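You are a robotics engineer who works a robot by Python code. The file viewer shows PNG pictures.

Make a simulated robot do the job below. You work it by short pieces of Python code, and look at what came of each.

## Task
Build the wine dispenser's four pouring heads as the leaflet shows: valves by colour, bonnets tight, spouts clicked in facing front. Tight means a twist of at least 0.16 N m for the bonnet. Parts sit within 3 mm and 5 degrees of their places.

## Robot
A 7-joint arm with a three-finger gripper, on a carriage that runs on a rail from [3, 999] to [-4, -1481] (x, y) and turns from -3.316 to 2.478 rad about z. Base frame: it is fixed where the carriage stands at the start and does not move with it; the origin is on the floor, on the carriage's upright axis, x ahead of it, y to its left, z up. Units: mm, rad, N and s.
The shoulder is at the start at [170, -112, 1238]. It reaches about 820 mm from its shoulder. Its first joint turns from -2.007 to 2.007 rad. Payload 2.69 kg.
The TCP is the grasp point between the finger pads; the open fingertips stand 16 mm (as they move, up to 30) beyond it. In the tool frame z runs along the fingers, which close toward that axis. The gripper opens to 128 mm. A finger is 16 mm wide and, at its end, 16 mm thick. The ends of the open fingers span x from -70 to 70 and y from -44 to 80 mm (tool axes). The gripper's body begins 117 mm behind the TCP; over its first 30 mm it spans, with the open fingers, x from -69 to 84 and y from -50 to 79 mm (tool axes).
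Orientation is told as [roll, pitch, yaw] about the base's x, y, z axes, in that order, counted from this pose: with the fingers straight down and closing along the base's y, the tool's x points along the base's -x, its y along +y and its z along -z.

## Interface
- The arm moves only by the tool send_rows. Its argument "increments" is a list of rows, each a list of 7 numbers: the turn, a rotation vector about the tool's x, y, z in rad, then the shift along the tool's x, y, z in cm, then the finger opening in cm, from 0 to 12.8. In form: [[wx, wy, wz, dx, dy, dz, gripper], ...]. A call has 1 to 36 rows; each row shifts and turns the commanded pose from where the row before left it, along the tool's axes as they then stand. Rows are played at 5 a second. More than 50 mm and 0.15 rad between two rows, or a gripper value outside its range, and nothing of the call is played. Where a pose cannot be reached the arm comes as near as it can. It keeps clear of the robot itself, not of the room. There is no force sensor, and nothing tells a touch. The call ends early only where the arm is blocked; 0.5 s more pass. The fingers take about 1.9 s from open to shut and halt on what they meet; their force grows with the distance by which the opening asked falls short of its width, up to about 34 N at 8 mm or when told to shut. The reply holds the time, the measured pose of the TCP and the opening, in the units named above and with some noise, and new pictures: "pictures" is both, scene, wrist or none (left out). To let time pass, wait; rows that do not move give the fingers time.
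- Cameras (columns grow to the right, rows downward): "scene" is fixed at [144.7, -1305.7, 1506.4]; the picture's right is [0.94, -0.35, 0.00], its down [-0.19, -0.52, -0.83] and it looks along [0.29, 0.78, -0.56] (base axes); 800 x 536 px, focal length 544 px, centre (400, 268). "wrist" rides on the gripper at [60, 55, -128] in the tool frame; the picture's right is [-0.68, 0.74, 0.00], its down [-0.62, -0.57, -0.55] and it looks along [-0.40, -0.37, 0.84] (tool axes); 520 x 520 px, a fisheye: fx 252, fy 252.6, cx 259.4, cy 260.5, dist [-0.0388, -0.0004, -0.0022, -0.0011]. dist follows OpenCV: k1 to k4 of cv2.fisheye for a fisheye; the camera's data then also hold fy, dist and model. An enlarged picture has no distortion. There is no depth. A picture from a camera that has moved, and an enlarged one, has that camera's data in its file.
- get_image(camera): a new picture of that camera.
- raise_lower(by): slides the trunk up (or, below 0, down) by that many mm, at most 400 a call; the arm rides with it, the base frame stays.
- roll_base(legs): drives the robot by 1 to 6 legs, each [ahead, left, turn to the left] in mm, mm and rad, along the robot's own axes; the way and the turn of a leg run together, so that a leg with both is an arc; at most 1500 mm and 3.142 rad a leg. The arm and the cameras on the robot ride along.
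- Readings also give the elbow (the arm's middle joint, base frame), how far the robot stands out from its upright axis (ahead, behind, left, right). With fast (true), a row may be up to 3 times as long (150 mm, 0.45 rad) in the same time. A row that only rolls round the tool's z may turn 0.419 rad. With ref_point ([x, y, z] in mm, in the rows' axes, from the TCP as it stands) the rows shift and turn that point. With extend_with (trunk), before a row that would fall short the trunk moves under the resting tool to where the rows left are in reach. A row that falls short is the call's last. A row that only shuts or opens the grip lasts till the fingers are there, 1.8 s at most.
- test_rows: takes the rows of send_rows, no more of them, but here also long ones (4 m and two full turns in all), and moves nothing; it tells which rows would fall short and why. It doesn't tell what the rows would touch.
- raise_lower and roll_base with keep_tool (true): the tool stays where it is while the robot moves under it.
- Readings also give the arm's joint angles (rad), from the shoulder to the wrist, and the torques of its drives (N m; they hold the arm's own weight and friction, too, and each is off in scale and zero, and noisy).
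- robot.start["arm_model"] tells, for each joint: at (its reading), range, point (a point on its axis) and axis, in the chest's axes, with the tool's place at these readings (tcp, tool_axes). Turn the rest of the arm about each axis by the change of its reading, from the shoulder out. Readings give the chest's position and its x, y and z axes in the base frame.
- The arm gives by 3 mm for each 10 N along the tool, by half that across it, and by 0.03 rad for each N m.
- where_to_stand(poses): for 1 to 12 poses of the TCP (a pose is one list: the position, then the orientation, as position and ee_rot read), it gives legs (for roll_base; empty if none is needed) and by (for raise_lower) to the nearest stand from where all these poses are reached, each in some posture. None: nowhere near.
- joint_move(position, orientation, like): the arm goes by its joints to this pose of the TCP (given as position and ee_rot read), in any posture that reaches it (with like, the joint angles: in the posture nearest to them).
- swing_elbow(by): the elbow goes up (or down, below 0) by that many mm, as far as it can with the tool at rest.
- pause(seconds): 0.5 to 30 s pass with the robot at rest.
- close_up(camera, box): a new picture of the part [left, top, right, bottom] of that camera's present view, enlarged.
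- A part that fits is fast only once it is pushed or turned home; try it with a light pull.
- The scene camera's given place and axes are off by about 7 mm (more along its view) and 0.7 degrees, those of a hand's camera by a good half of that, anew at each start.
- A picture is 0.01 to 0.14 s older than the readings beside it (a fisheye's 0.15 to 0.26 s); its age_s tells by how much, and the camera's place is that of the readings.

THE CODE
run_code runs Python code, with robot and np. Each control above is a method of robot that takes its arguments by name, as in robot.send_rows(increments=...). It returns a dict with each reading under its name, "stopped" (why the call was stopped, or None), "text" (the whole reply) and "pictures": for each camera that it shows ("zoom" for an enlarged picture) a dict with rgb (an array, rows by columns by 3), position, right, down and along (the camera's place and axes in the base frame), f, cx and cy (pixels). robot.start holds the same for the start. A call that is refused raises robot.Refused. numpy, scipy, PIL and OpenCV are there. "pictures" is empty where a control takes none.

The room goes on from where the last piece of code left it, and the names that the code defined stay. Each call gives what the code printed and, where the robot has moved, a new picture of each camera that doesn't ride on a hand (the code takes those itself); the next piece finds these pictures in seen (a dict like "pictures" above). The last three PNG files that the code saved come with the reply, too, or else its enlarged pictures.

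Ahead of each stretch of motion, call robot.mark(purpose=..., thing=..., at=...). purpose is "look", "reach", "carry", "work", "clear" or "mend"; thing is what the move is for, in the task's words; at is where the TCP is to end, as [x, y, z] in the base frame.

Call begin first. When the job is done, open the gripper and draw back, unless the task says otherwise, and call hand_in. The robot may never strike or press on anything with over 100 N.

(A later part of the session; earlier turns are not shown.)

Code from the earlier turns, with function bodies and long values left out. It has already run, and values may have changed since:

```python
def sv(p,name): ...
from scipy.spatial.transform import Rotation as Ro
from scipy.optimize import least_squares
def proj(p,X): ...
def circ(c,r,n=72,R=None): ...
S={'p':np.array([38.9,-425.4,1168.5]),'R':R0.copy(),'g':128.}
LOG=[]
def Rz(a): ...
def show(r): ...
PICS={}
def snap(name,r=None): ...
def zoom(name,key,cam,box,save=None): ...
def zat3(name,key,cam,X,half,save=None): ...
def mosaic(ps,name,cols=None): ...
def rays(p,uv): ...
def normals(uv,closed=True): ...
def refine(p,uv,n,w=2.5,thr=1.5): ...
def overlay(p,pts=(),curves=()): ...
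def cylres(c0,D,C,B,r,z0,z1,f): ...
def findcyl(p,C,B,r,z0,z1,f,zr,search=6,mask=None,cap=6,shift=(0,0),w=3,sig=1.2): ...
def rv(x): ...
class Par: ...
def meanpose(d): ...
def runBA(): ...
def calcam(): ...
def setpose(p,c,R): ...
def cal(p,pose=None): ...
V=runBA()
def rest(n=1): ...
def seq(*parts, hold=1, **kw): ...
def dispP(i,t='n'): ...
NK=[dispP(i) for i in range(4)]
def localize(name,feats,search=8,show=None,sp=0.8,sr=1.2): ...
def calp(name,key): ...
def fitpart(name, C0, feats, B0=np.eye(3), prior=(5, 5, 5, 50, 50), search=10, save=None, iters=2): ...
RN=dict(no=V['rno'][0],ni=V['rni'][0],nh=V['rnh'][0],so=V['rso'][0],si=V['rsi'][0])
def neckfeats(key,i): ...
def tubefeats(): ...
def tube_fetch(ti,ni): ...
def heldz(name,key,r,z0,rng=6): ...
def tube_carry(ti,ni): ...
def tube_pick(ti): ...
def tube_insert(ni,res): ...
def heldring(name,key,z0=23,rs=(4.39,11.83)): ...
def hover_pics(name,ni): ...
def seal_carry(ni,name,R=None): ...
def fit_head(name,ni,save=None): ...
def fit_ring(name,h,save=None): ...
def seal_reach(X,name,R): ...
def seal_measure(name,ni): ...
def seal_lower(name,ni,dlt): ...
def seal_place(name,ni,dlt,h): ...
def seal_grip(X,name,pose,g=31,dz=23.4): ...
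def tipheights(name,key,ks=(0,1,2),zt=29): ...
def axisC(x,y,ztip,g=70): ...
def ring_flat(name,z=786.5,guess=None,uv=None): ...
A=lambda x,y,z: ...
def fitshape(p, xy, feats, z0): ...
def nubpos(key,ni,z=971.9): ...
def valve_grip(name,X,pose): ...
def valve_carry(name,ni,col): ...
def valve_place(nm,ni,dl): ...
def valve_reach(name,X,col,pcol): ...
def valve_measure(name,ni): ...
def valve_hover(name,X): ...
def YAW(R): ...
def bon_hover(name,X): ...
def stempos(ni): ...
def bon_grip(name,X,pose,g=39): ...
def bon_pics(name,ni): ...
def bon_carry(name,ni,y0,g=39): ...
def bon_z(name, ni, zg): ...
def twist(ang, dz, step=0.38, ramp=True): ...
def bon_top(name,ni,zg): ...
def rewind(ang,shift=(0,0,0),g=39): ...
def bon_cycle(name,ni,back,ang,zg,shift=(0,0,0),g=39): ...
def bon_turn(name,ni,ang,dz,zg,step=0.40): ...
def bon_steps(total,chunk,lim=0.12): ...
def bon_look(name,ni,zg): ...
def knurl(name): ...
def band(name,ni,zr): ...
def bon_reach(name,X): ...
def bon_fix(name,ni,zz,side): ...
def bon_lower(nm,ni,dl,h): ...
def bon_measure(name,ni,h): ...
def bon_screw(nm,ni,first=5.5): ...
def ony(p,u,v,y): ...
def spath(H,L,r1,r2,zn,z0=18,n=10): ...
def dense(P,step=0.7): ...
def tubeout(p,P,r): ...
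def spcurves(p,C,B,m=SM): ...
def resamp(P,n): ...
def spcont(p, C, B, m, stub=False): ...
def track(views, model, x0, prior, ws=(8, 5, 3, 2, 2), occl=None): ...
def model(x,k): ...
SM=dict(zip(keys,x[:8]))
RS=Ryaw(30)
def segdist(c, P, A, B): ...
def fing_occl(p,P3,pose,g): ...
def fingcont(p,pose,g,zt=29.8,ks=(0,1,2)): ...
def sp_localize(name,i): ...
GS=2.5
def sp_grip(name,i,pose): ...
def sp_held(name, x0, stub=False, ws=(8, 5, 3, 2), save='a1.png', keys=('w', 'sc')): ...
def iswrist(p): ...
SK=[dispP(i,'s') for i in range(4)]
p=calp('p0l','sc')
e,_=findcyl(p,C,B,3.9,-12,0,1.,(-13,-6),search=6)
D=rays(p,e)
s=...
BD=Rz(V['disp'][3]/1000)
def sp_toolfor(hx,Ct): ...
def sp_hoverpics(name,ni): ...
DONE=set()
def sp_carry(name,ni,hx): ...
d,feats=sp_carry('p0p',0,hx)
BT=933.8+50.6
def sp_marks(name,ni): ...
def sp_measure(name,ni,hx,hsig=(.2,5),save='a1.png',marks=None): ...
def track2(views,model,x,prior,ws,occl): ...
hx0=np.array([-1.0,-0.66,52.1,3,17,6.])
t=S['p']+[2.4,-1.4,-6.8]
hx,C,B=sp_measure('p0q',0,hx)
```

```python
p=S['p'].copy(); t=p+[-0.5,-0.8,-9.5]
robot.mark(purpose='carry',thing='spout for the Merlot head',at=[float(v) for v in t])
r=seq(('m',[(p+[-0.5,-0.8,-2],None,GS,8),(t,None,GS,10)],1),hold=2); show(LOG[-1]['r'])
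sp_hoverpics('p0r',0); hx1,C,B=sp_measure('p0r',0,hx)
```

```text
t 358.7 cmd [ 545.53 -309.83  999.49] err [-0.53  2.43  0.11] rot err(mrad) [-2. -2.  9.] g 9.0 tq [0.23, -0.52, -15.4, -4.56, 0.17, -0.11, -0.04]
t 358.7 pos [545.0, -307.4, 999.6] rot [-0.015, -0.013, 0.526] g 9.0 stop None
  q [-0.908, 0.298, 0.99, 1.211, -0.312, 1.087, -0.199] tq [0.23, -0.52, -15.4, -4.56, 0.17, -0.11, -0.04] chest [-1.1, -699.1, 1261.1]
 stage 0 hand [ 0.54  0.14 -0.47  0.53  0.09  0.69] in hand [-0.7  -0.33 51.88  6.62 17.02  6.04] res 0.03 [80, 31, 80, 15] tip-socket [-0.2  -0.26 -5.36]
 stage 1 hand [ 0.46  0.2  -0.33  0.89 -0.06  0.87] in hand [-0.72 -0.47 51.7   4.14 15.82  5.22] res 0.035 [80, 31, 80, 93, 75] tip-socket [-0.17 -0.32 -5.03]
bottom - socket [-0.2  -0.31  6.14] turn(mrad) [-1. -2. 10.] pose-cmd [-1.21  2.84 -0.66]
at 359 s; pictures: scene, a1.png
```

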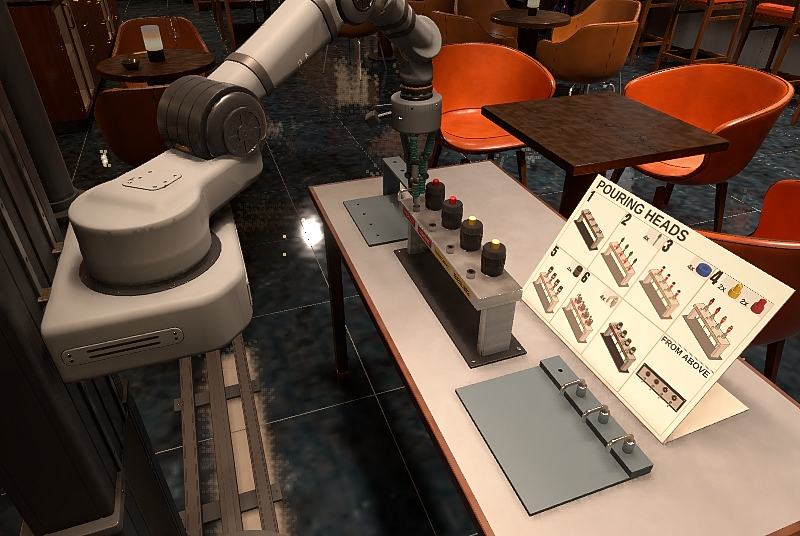

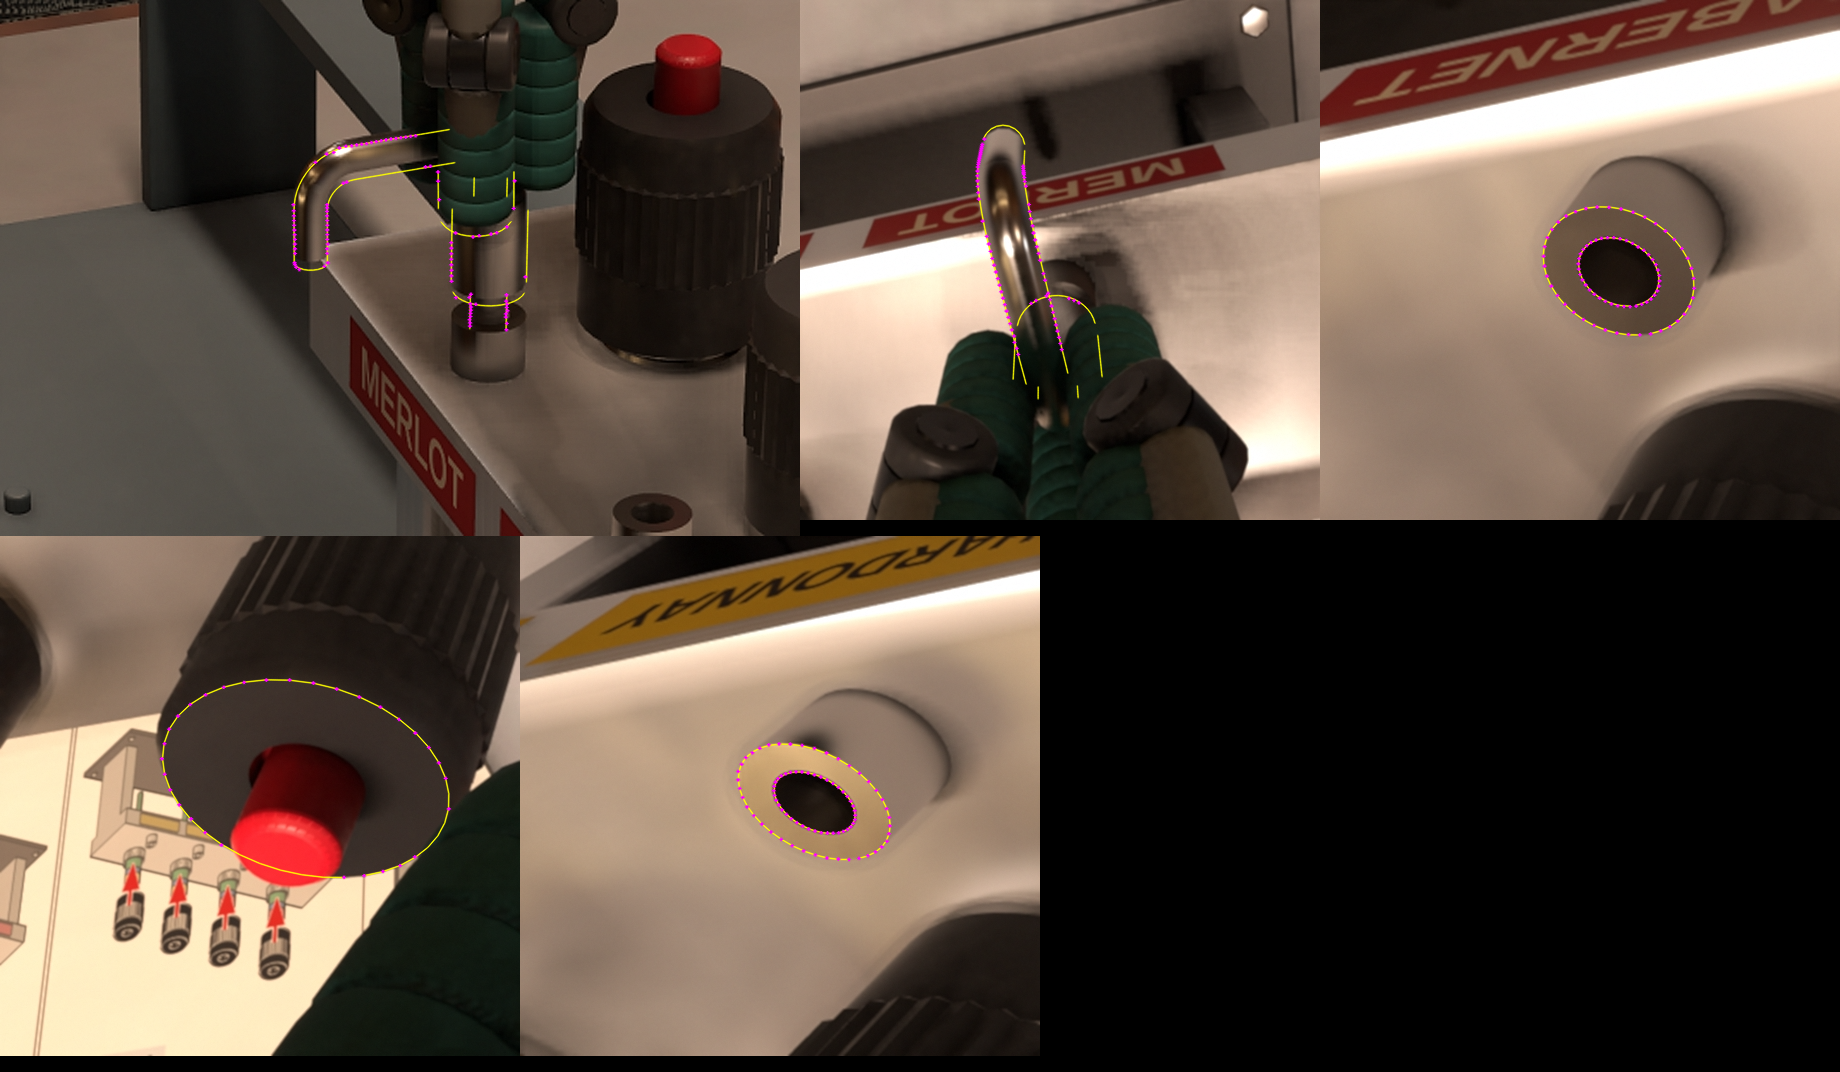

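```python
hx=hx1
p=S['p'].copy(); zhome=p[2]-6.14; t=p+[0.1,0.2,-9.7]
robot.mark(purpose='work',thing='press the Merlot spout home until it clicks',at=[float(v) for v in t])
r=seq(('m',[(t,None,GS,10)],1),hold=2); show(LOG[-1]['r'])
sp_hoverpics('p0s',0); hx1,C,B=sp_measure('p0s',0,hx,hsig=(.8,15))
```

```text
t 359.6 cmd [ 545.63 -309.63  989.79] err [-1.43  3.23  1.81] rot err(mrad) [ 2. -4. 10.] g 9.0 tq [0.13, -0.58, -13.96, -3.12, 0.12, 0.07, -0.11]
t 359.6 pos [544.2, -306.4, 991.6] rot [-0.012, -0.016, 0.527] g 9.0 stop None
  q [-0.908, 0.298, 1.007, 1.211, -0.304, 1.065, -0.192] tq [0.13, -0.58, -13.96, -3.12, 0.12, 0.07, -0.11] chest [-1.4, -699.3, 1261.2]
 stage 0 hand [ 1.32  0.25 -0.68  0.3  -0.27  0.24] in hand [-0.72 -0.47 51.7   4.14 15.82  5.22] res 0.029 [80, 31, 80, 15] tip-socket [  0.34  -0.11 -12.92]
 stage 1 hand [ 1.3   0.24 -0.69  0.25 -0.31  0.4 ] in hand [-0.73 -0.12 51.41 10.24 12.5   7.8 ] res 0.035 [80, 30, 79, 82, 76] tip-socket [  0.19   0.26 -12.64]
bottom - socket [ 0.12  0.18 -1.47] turn(mrad) [ 8. -6. 12.] pose-cmd [-0.86  2.69  1.13]
at 360 s; pictures: scene, a1.png
```

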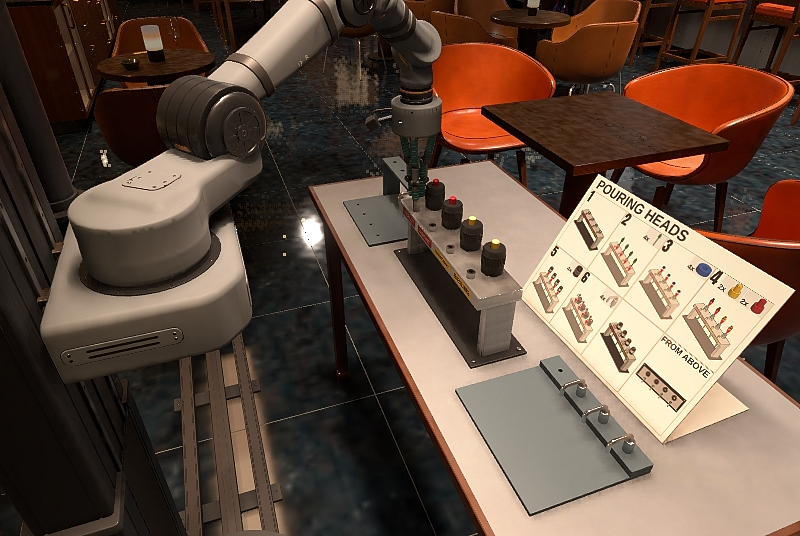

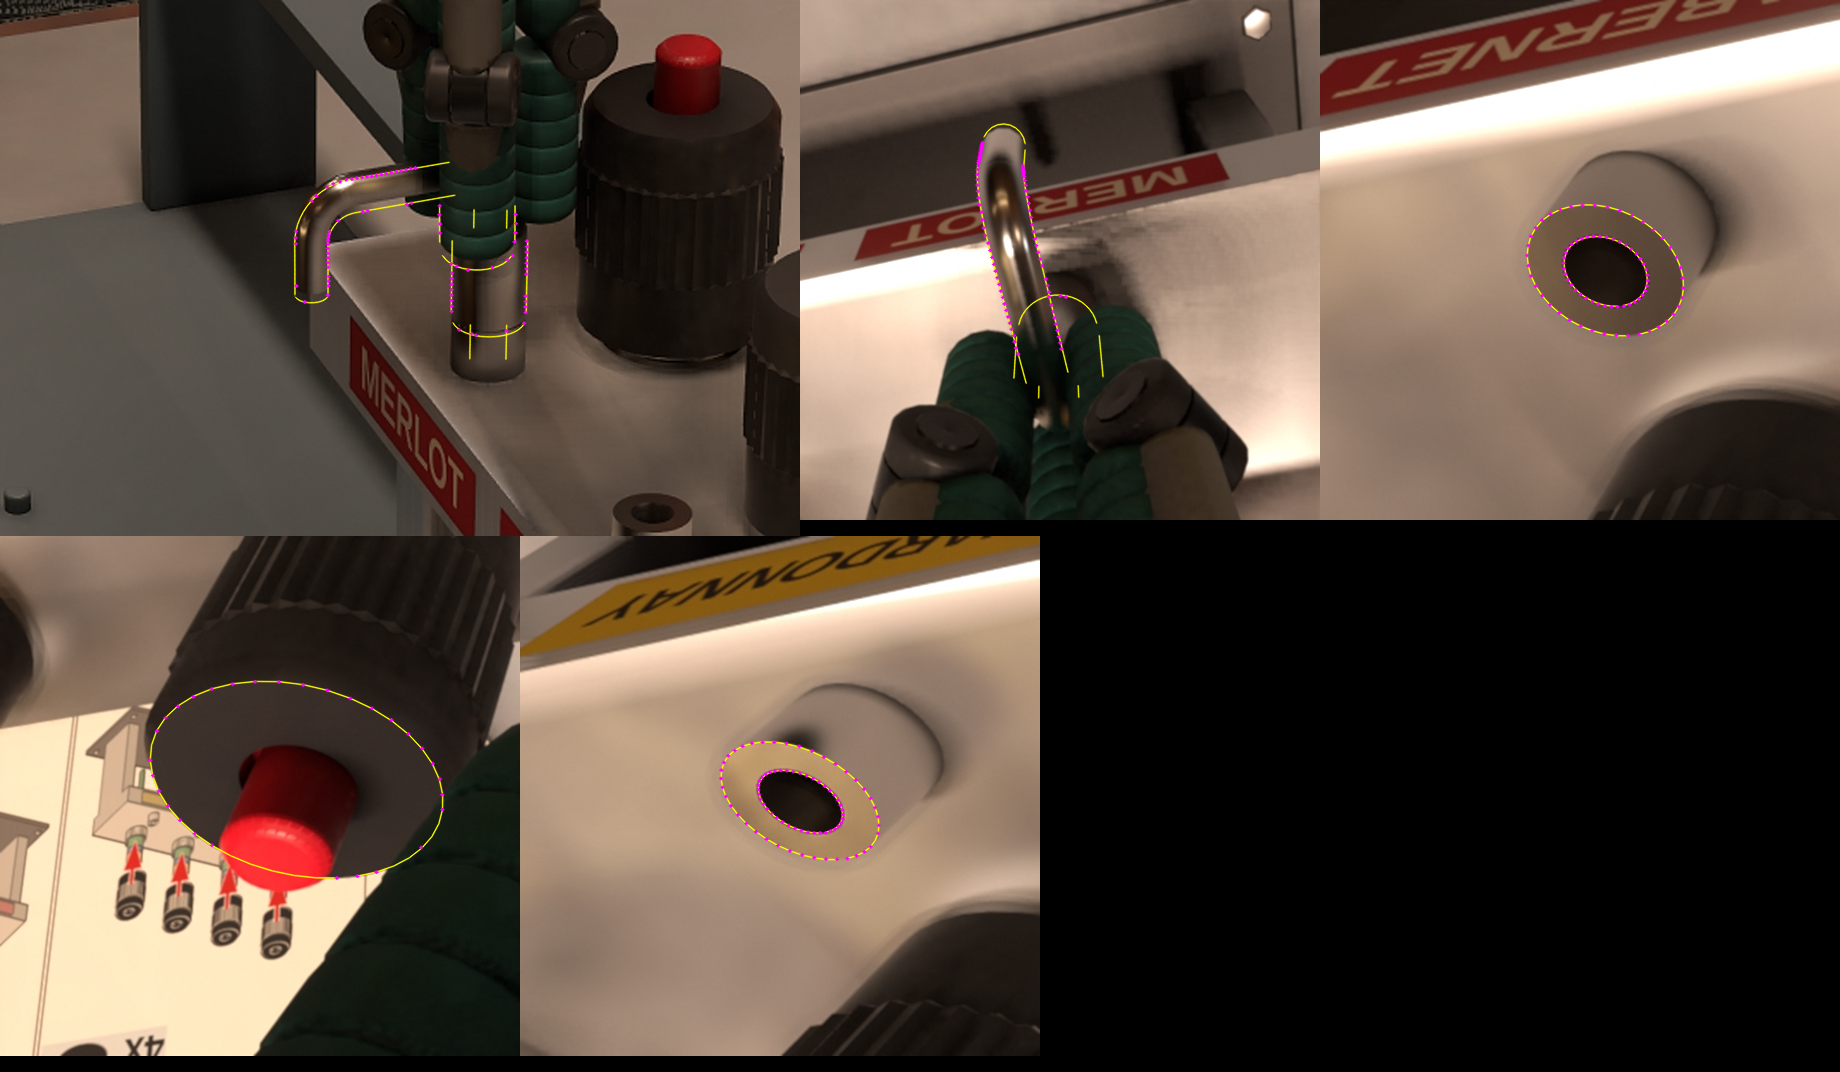

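```python
p=zat3('p0s','j','scene',SK[0]+[-5,0,8],14); 
import cv2
def big(p,c,h,f=3):
    u,v=proj(cal(p),np.array(c,float))[0]; u=int(u); v=int(v)
    im=p['rgb'][max(0,v-h):v+h,max(0,u-h):u+h]
    im=np.clip((im/255.)**0.7*255*1.1,0,255).astype(np.uint8)
    return cv2.resize(im,None,fx=f,fy=f,interpolation=cv2.INTER_CUBIC)
from PIL import Image
Image.fromarray(big(p,SK[0]+[0,0,4],160,3)).save('a1.png')
```

```text
at 360 s; pictures: a1.png
```

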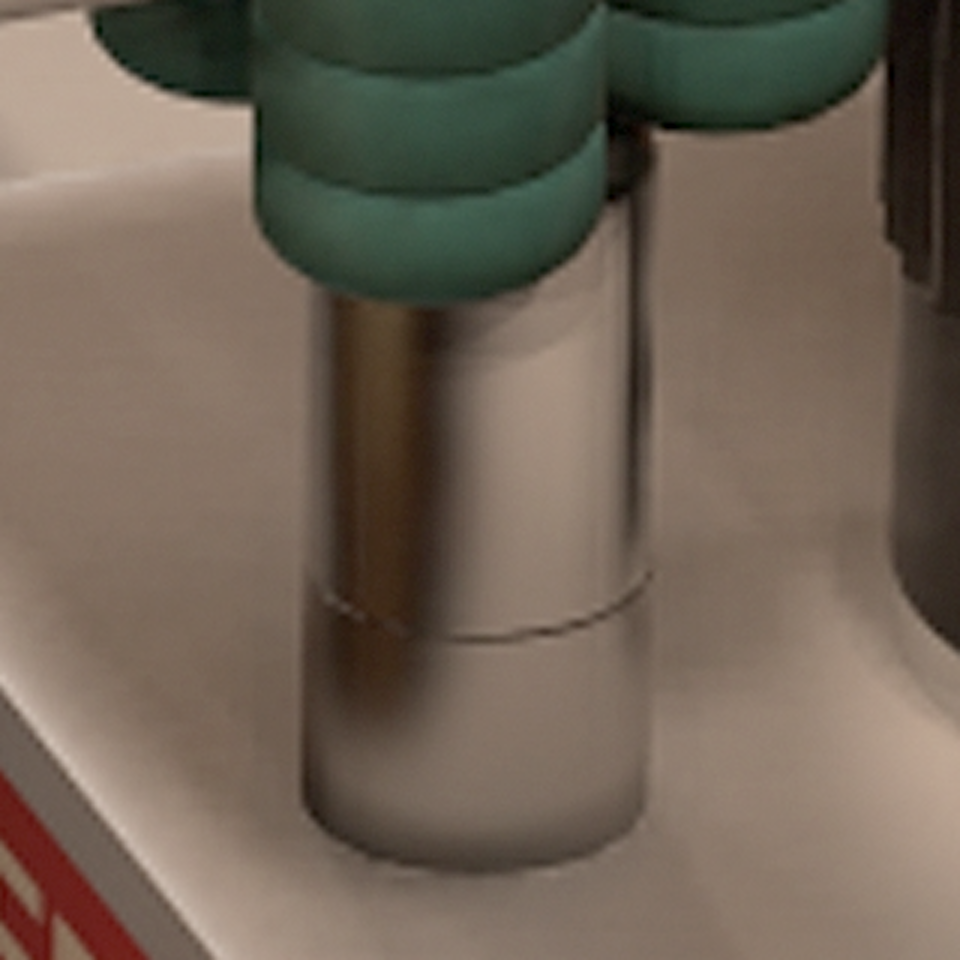

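```python
p=S['p'].copy(); zn=991.6
t=np.r_[p[:2],zn-4.8]
robot.mark(purpose='work',thing='press the Merlot spout home until it clicks',at=[float(v) for v in t])
r=seq(('m',[(t,None,GS,10)],1),hold=1); show(LOG[-1]['r'])
snap('p0t'); pa=zat3('p0t','j','scene',SK[0]+[-5,0,8],14)
t=np.r_[p[:2],zn+2.0]
robot.mark(purpose='work',thing='light pull to check the Merlot spout',at=[float(v) for v in t])
r=seq(('m',[(t,None,GS,10)],1),hold=2); show(LOG[-1]['r'])
snap('p0u'); pb=zat3('p0u','j','scene',SK[0]+[-5,0,8],14)
Image.fromarray(np.hstack([big(q,SK[0]+[0,0,4],160,2) for q in (PICS['p0s']['j'],pa,pb)])).save('a1.png')
```

```text
t 360.1 cmd [ 545.63 -309.63  986.8 ] err [-1.43  3.23  4.8 ] rot err(mrad) [ 2. -6.  7.] g 9.0 tq [0.15, -1.06, -10.48, -1.67, 0.16, 0.47, -0.1]
t 360.1 pos [544.2, -306.4, 991.6] rot [-0.014, -0.018, 0.524] g 9.0 stop None
  q [-0.908, 0.3, 1.007, 1.215, -0.302, 1.058, -0.19] tq [0.15, -1.06, -10.48, -1.67, 0.16, 0.47, -0.1] chest [-3.0, -698.4, 1260.9]
t 361.0 cmd [ 545.63 -309.63  993.6 ] err [-1.13  3.23 -2.  ] rot err(mrad) [ 1. -5.  7.] g 9.0 tq [-1.15, -1.85, -16.64, -4.51, 0.56, 0.68, -0.1]
t 361.0 pos [544.5, -306.4, 991.6] rot [-0.014, -0.016, 0.524] g 9.0 stop None
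  q [-0.909, 0.3, 1.002, 1.22, -0.305, 1.059, -0.188] tq [-1.15, -1.85, -16.64, -4.51, 0.56, 0.68, -0.1] chest [-0.8, -698.4, 1259.8]
at 361 s; pictures: scene, a1.png
```

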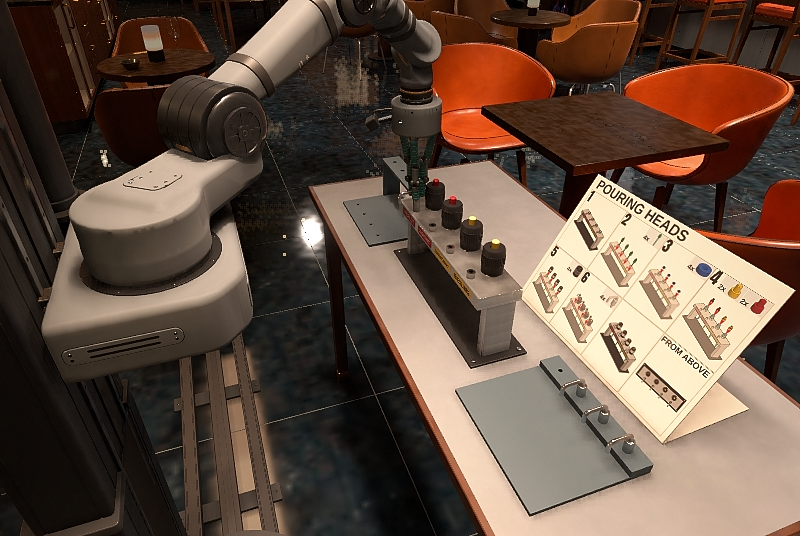

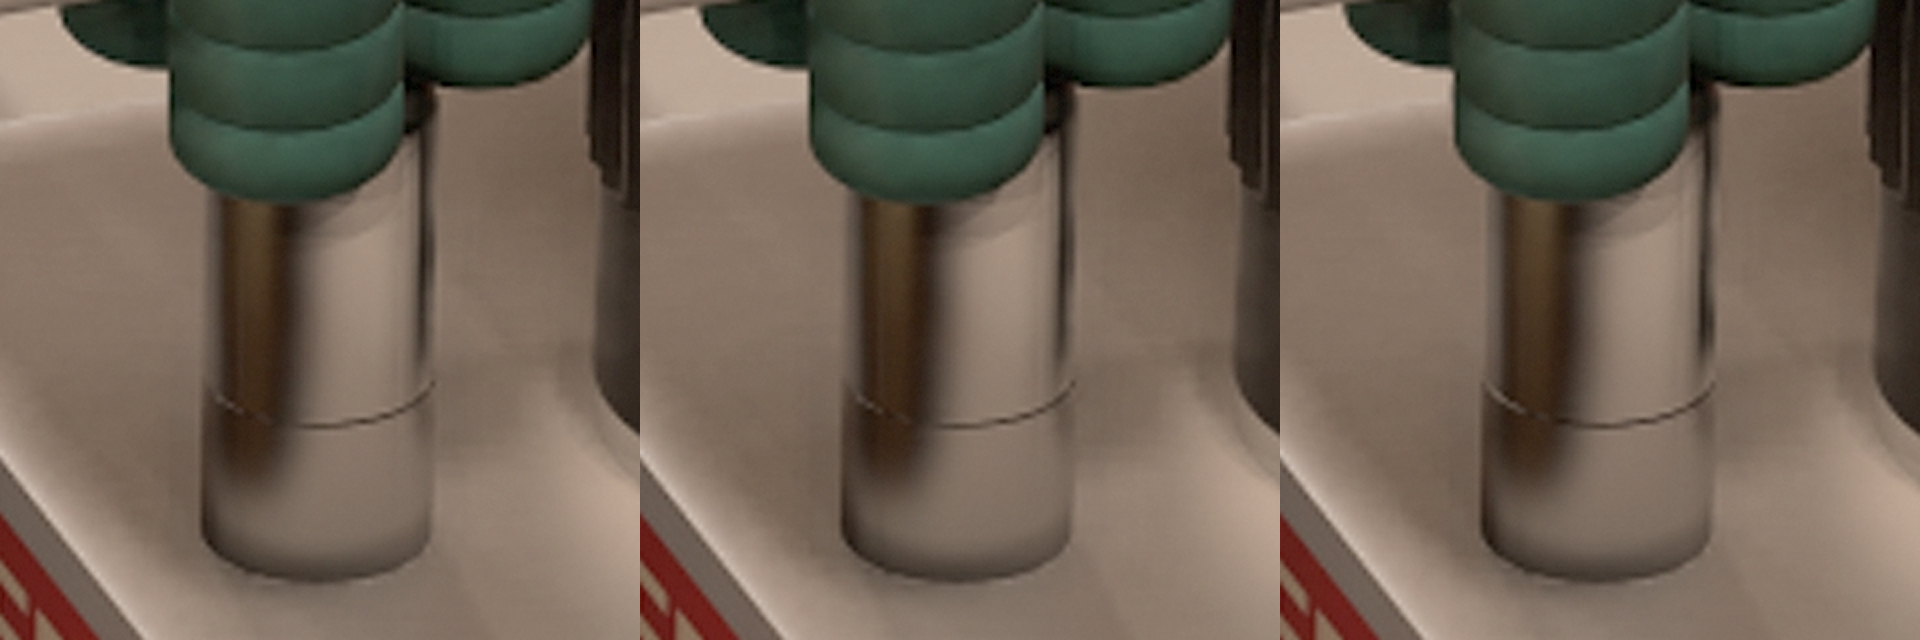

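```python
t=np.r_[p[:2],zn+3.8]
robot.mark(purpose='work',thing='light pull to check the Merlot spout',at=[float(v) for v in t])
r=seq(('m',[(t,None,GS,10)],1),hold=2); show(LOG[-1]['r'])
snap('p0v'); pc=zat3('p0v','j','scene',SK[0]+[-5,0,8],14)
Image.fromarray(np.hstack([big(q,SK[0]+[0,0,4],160,2) for q in (pa,pb,pc)])).save('a1.png')
```

```text
t 361.7 cmd [ 545.63 -309.63  995.4 ] err [-1.23  1.63  0.8 ] rot err(mrad) [ 0. -8.  8.] g 9.0 tq [-1.23, -1.22, -15.14, -3.21, 0.35, 0.53, -0.08]
t 361.7 pos [544.4, -308.0, 996.2] rot [-0.016, -0.019, 0.525] g 9.0 stop None
  q [-0.911, 0.3, 0.991, 1.225, -0.307, 1.063, -0.188] tq [-1.23, -1.22, -15.14, -3.21, 0.35, 0.53, -0.08] chest [-1.6, -698.5, 1259.8]
at 362 s; pictures: scene, a1.png
```

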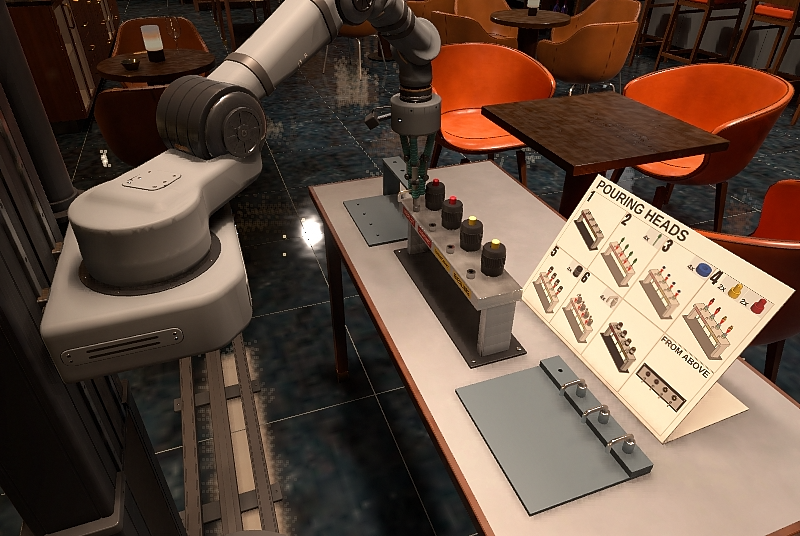

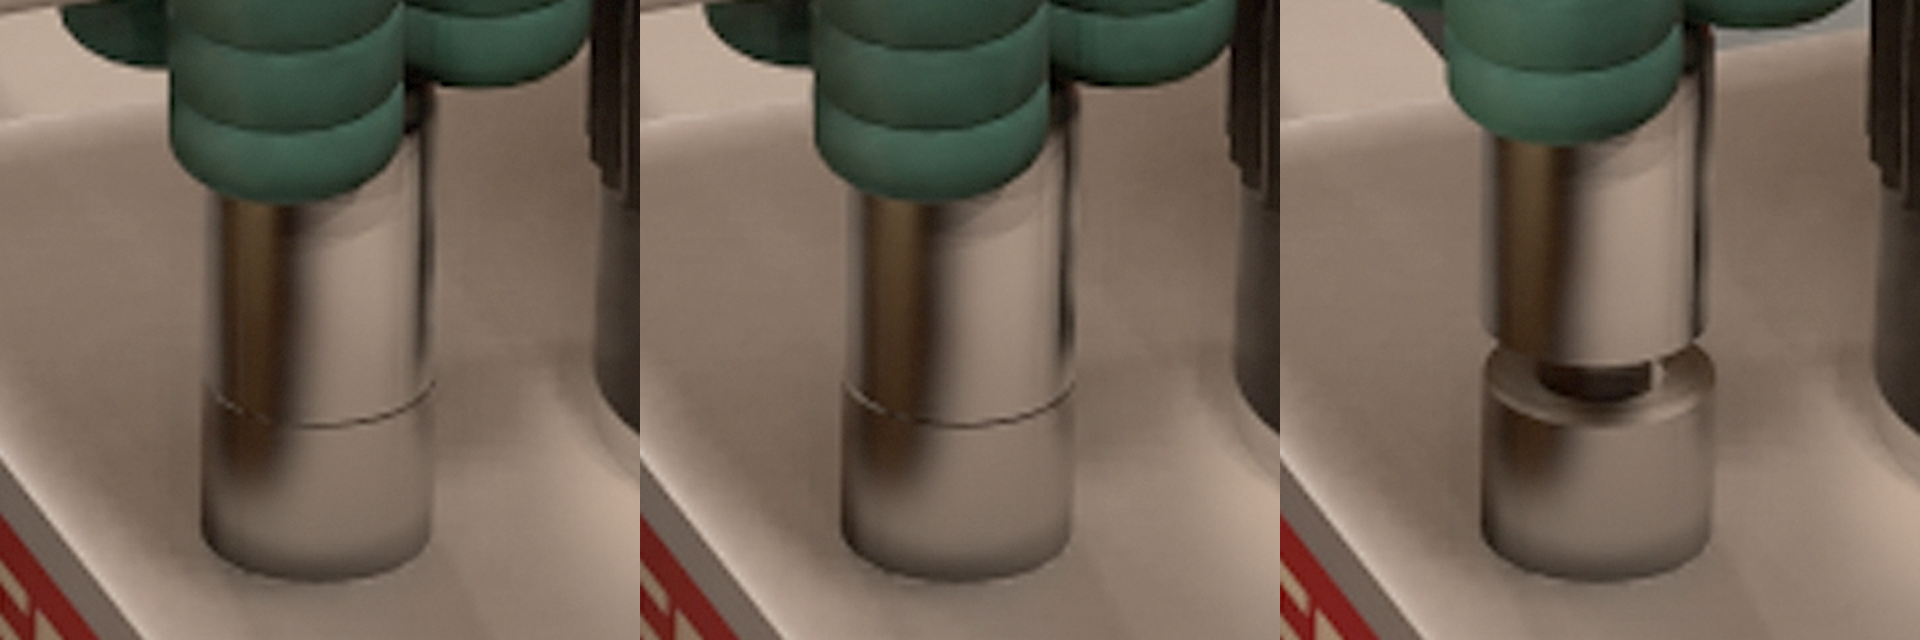

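```python
t=np.r_[p[:2],zn+14.0]
robot.mark(purpose='mend',thing='lift the Merlot spout clear to press it home again',at=[float(v) for v in t])
r=seq(('m',[(t,None,GS,20)],1),hold=2); show(LOG[-1]['r'])
sp_hoverpics('p0w',0); hx1,C,B=sp_measure('p0w',0,hx,hsig=(.4,10))
```

```text
t 362.6 cmd [ 545.63 -309.63 1005.6 ] err [-2.13  2.63  1.  ] rot err(mrad) [ 1. -1.  9.] g 9.0 tq [0.4, -0.87, -15.62, -4.81, 0.01, -0.04, -0.13]
t 362.6 pos [543.5, -307.0, 1006.6] rot [-0.012, -0.013, 0.526] g 9.0 stop None
  q [-0.904, 0.291, 0.969, 1.222, -0.316, 1.098, -0.199] tq [0.4, -0.87, -15.62, -4.81, 0.01, -0.04, -0.13] chest [-1.5, -698.2, 1259.7]
 stage 0 hand [ 0.01 -0.18 -0.86  0.21 -0.42  0.47] in hand [-0.72 -0.47 51.7   4.14 15.82  5.22] res 0.039 [80, 27, 80, 15] tip-socket [-2.02 -0.82  1.49]
 stage 1 hand [ 0.02 -0.2  -0.89  0.18 -0.28  0.57] in hand [-0.57  0.03 51.72 12.01 20.05  8.93] res 0.04 [78, 27, 80, 103, 83] tip-socket [-2.44 -0.4   1.44]
bottom - socket [-2.41 -0.49 12.61] turn(mrad) [ 8.  3. 14.] pose-cmd [-3.09  2.07 -0.27]
at 363 s; pictures: scene, a1.png
```

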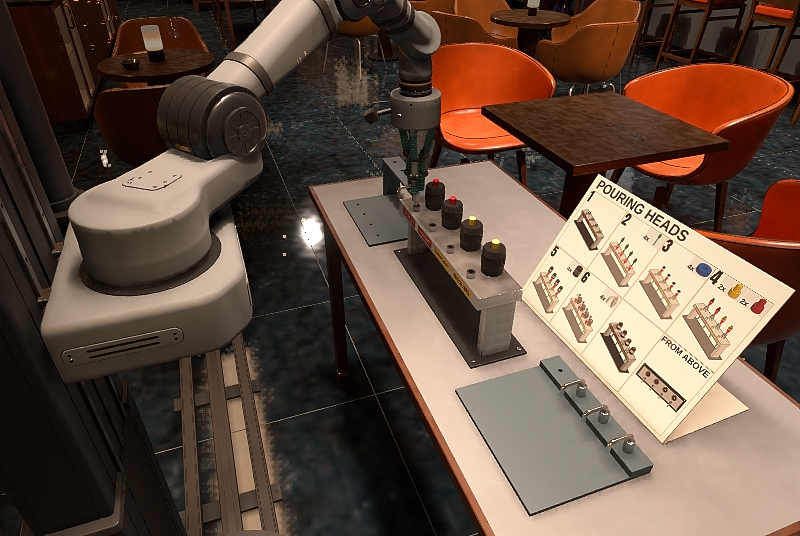

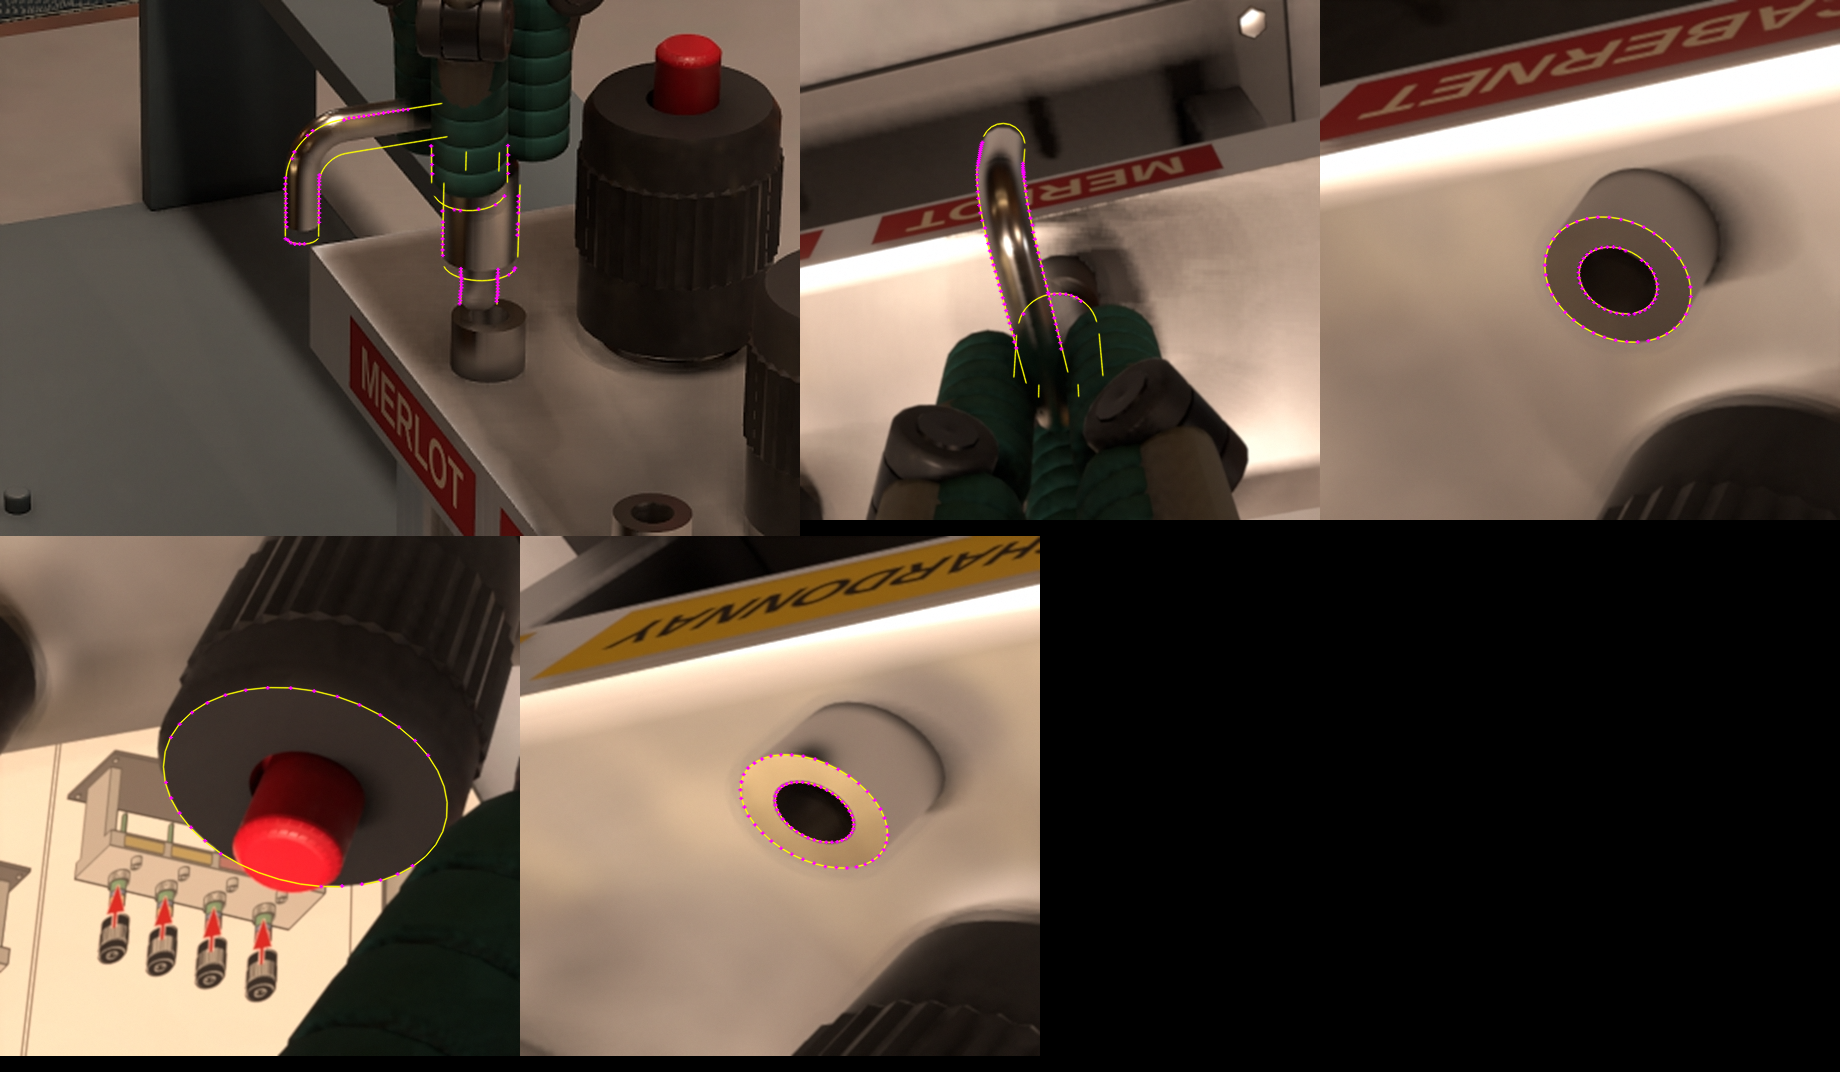

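```python
t=S['p']+[1.6,0.3,-1.8]
robot.mark(purpose='mend',thing='line the Merlot spout up with its socket again',at=[float(v) for v in t])
r=seq(('m',[(t,None,GS,10)],1),hold=2); show(LOG[-1]['r'])
sp_hoverpics('p0x',0); hx1,C,B=sp_measure('p0x',0,hx-[0,0,1.5,0,0,0],hsig=(.4,10))
```

```text
t 363.4 cmd [ 547.23 -309.33 1003.8 ] err [-2.63  2.03  2.1 ] rot err(mrad) [ 1. -1.  9.] g 9.0 tq [-0.14, -0.32, -16.11, -4.26, 0.14, -0.23, -0.06]
t 363.4 pos [544.6, -307.3, 1005.9] rot [-0.012, -0.013, 0.526] g 9.0 stop None
  q [-0.899, 0.288, 0.981, 1.208, -0.316, 1.103, -0.202] tq [-0.14, -0.32, -16.11, -4.26, 0.14, -0.23, -0.06] chest [-1.9, -698.3, 1259.7]
 stage 0 hand [ 0.83  0.37 -0.96  0.49 -0.4   0.72] in hand [-0.72 -0.47 50.2   4.14 15.82  5.22] res 0.039 [79, 30, 80, 16] tip-socket [ 0.57 -0.22  1.26]
 stage 1 hand [ 0.76  0.4  -0.87  0.69 -0.39  1.05] in hand [-0.29 -0.02 50.24  1.96 32.63  8.22] res 0.055 [78, 31, 79, 159, 86] tip-socket [-0.28 -0.02  1.3 ]
bottom - socket [-0.11  0.   12.47] turn(mrad) [-2. 15. 13.] pose-cmd [-2.15  2.44 -0.09]
at 363 s; pictures: scene, a1.png
```

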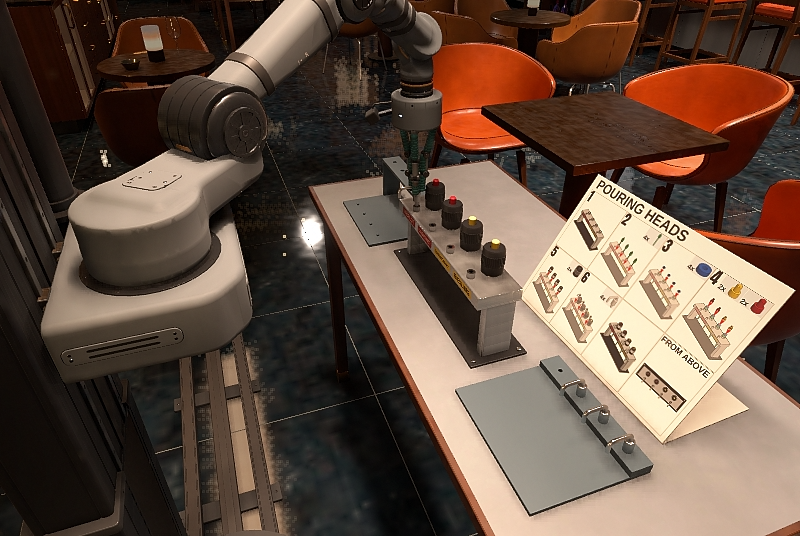

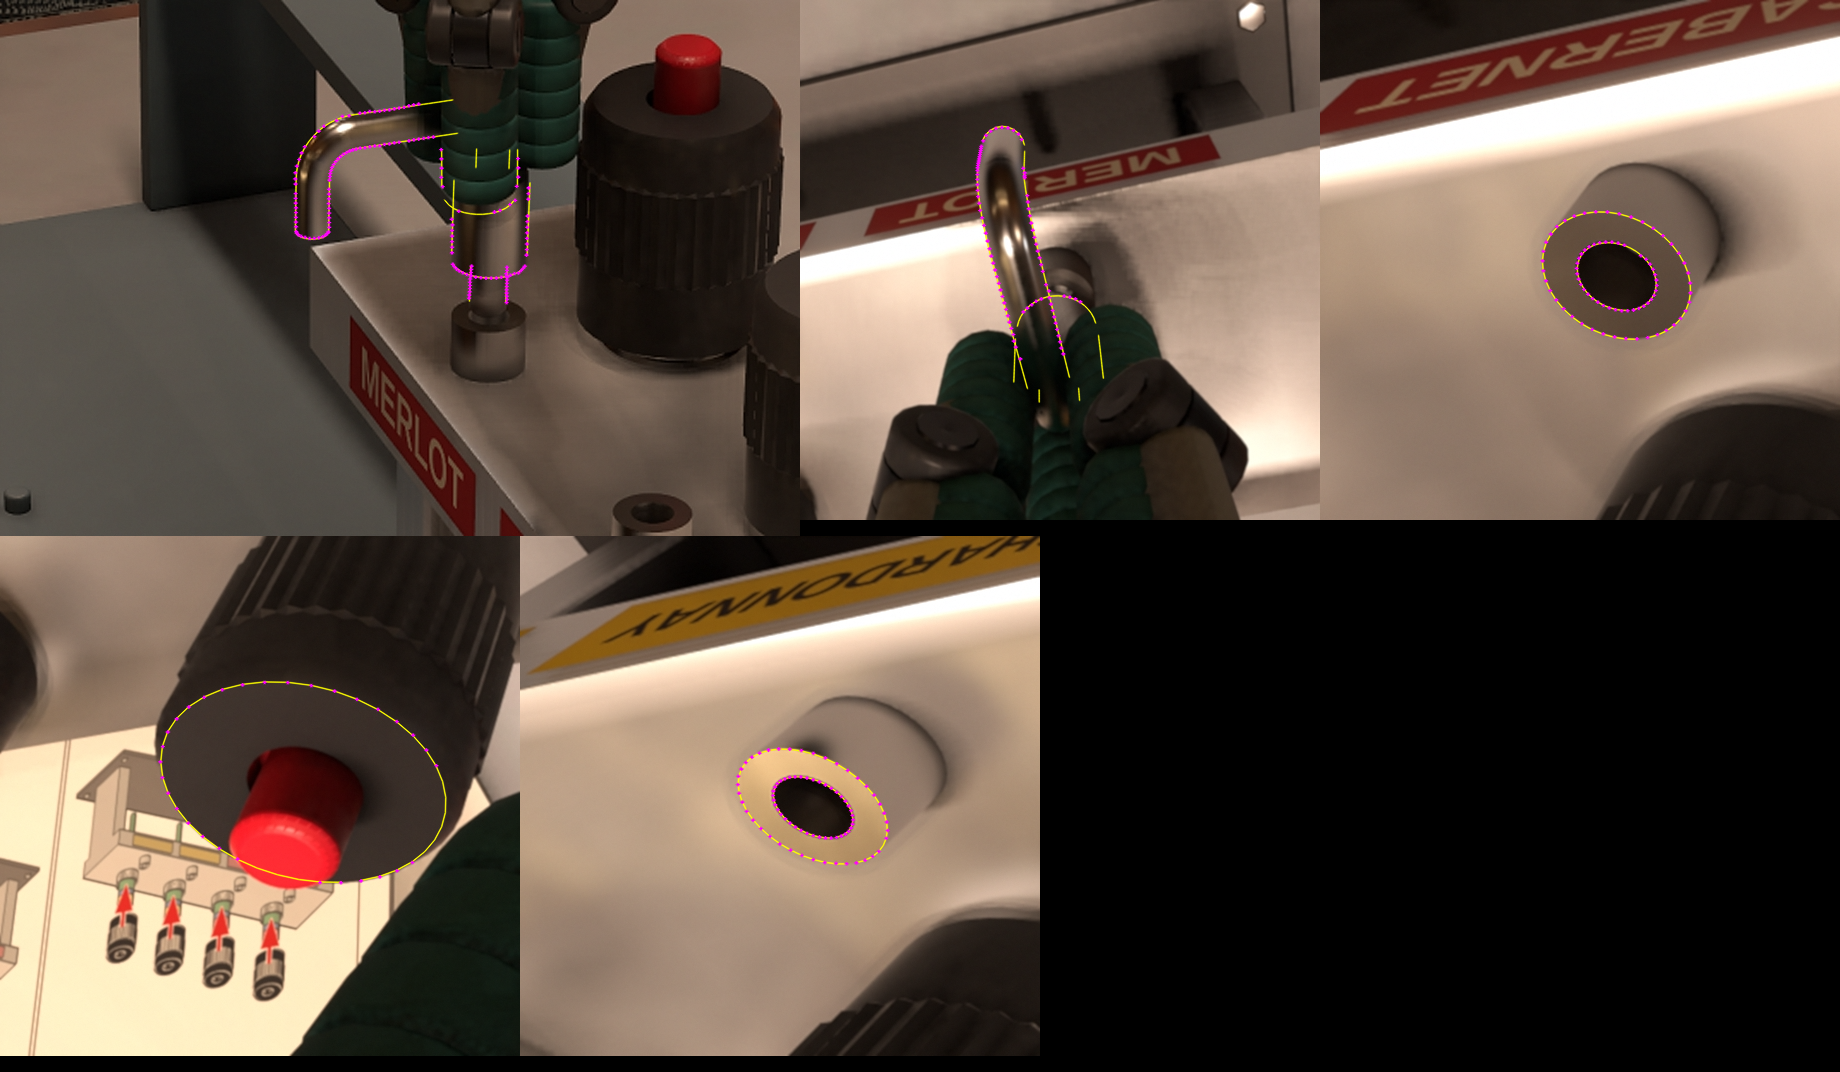

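```python
hx=hx1
p=S['p'].copy(); R1=rv(np.array([0,-0.010,-0.008]))@S['R']; t=p+[-0.6,0,-12.3]; zn=t[2]
robot.mark(purpose='work',thing='press the Merlot spout home until it clicks',at=[float(v) for v in t])
r=seq(('m',[(p+[0,0,-4],None,GS,10),(t,R1,GS,10)],1),hold=2); show(LOG[-1]['r'])
sp_hoverpics('p0y',0); hx1,C,B=sp_measure('p0y',0,hx,hsig=(.4,10),save='a2.png')
pa=zat3('p0y','j','scene',SK[0]+[-5,0,8],14)
Image.fromarray(np.hstack([big(q,SK[0]+[0,0,4],160,2) for q in (PICS['p0u']['j'],pa)])).save('a1.png')
```

```text
t 364.2 cmd [ 546.63 -309.33  991.5 ] err [-1.83  2.43 -0.  ] rot err(mrad) [-1. -2.  9.] g 9.0 tq [0.22, 0.46, -14.94, -2.98, -0.1, 0.35, -0.06]
t 364.2 pos [544.8, -306.9, 991.5] rot [-0.019, -0.022, 0.518] g 9.0 stop None
  q [-0.909, 0.298, 0.998, 1.227, -0.307, 1.049, -0.171] tq [0.22, 0.46, -14.94, -2.98, -0.1, 0.35, -0.06] chest [-1.5, -697.1, 1259.7]
 stage 0 hand [ 0.14 -0.04  0.47  0.23  0.03 -0.15] in hand [-0.29 -0.02 50.24  1.96 32.63  8.22] res 0.028 [80, 28, 80, 15] tip-socket [  0.12  -0.43 -10.95]
 stage 1 hand [ 0.1  -0.07  0.41  0.07 -0.17  0.13] in hand [-0.33  0.27 50.37  6.94 37.78 11.41] res 0.045 [80, 28, 79, 126, 87] tip-socket [ -0.07  -0.15 -11.14]
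bottom - socket [ 0.06 -0.16  0.03] turn(mrad) [ 1. 11.  7.] pose-cmd [-1.75  2.09 -0.11]
at 364 s; pictures: scene, a2.png, a1.png
```

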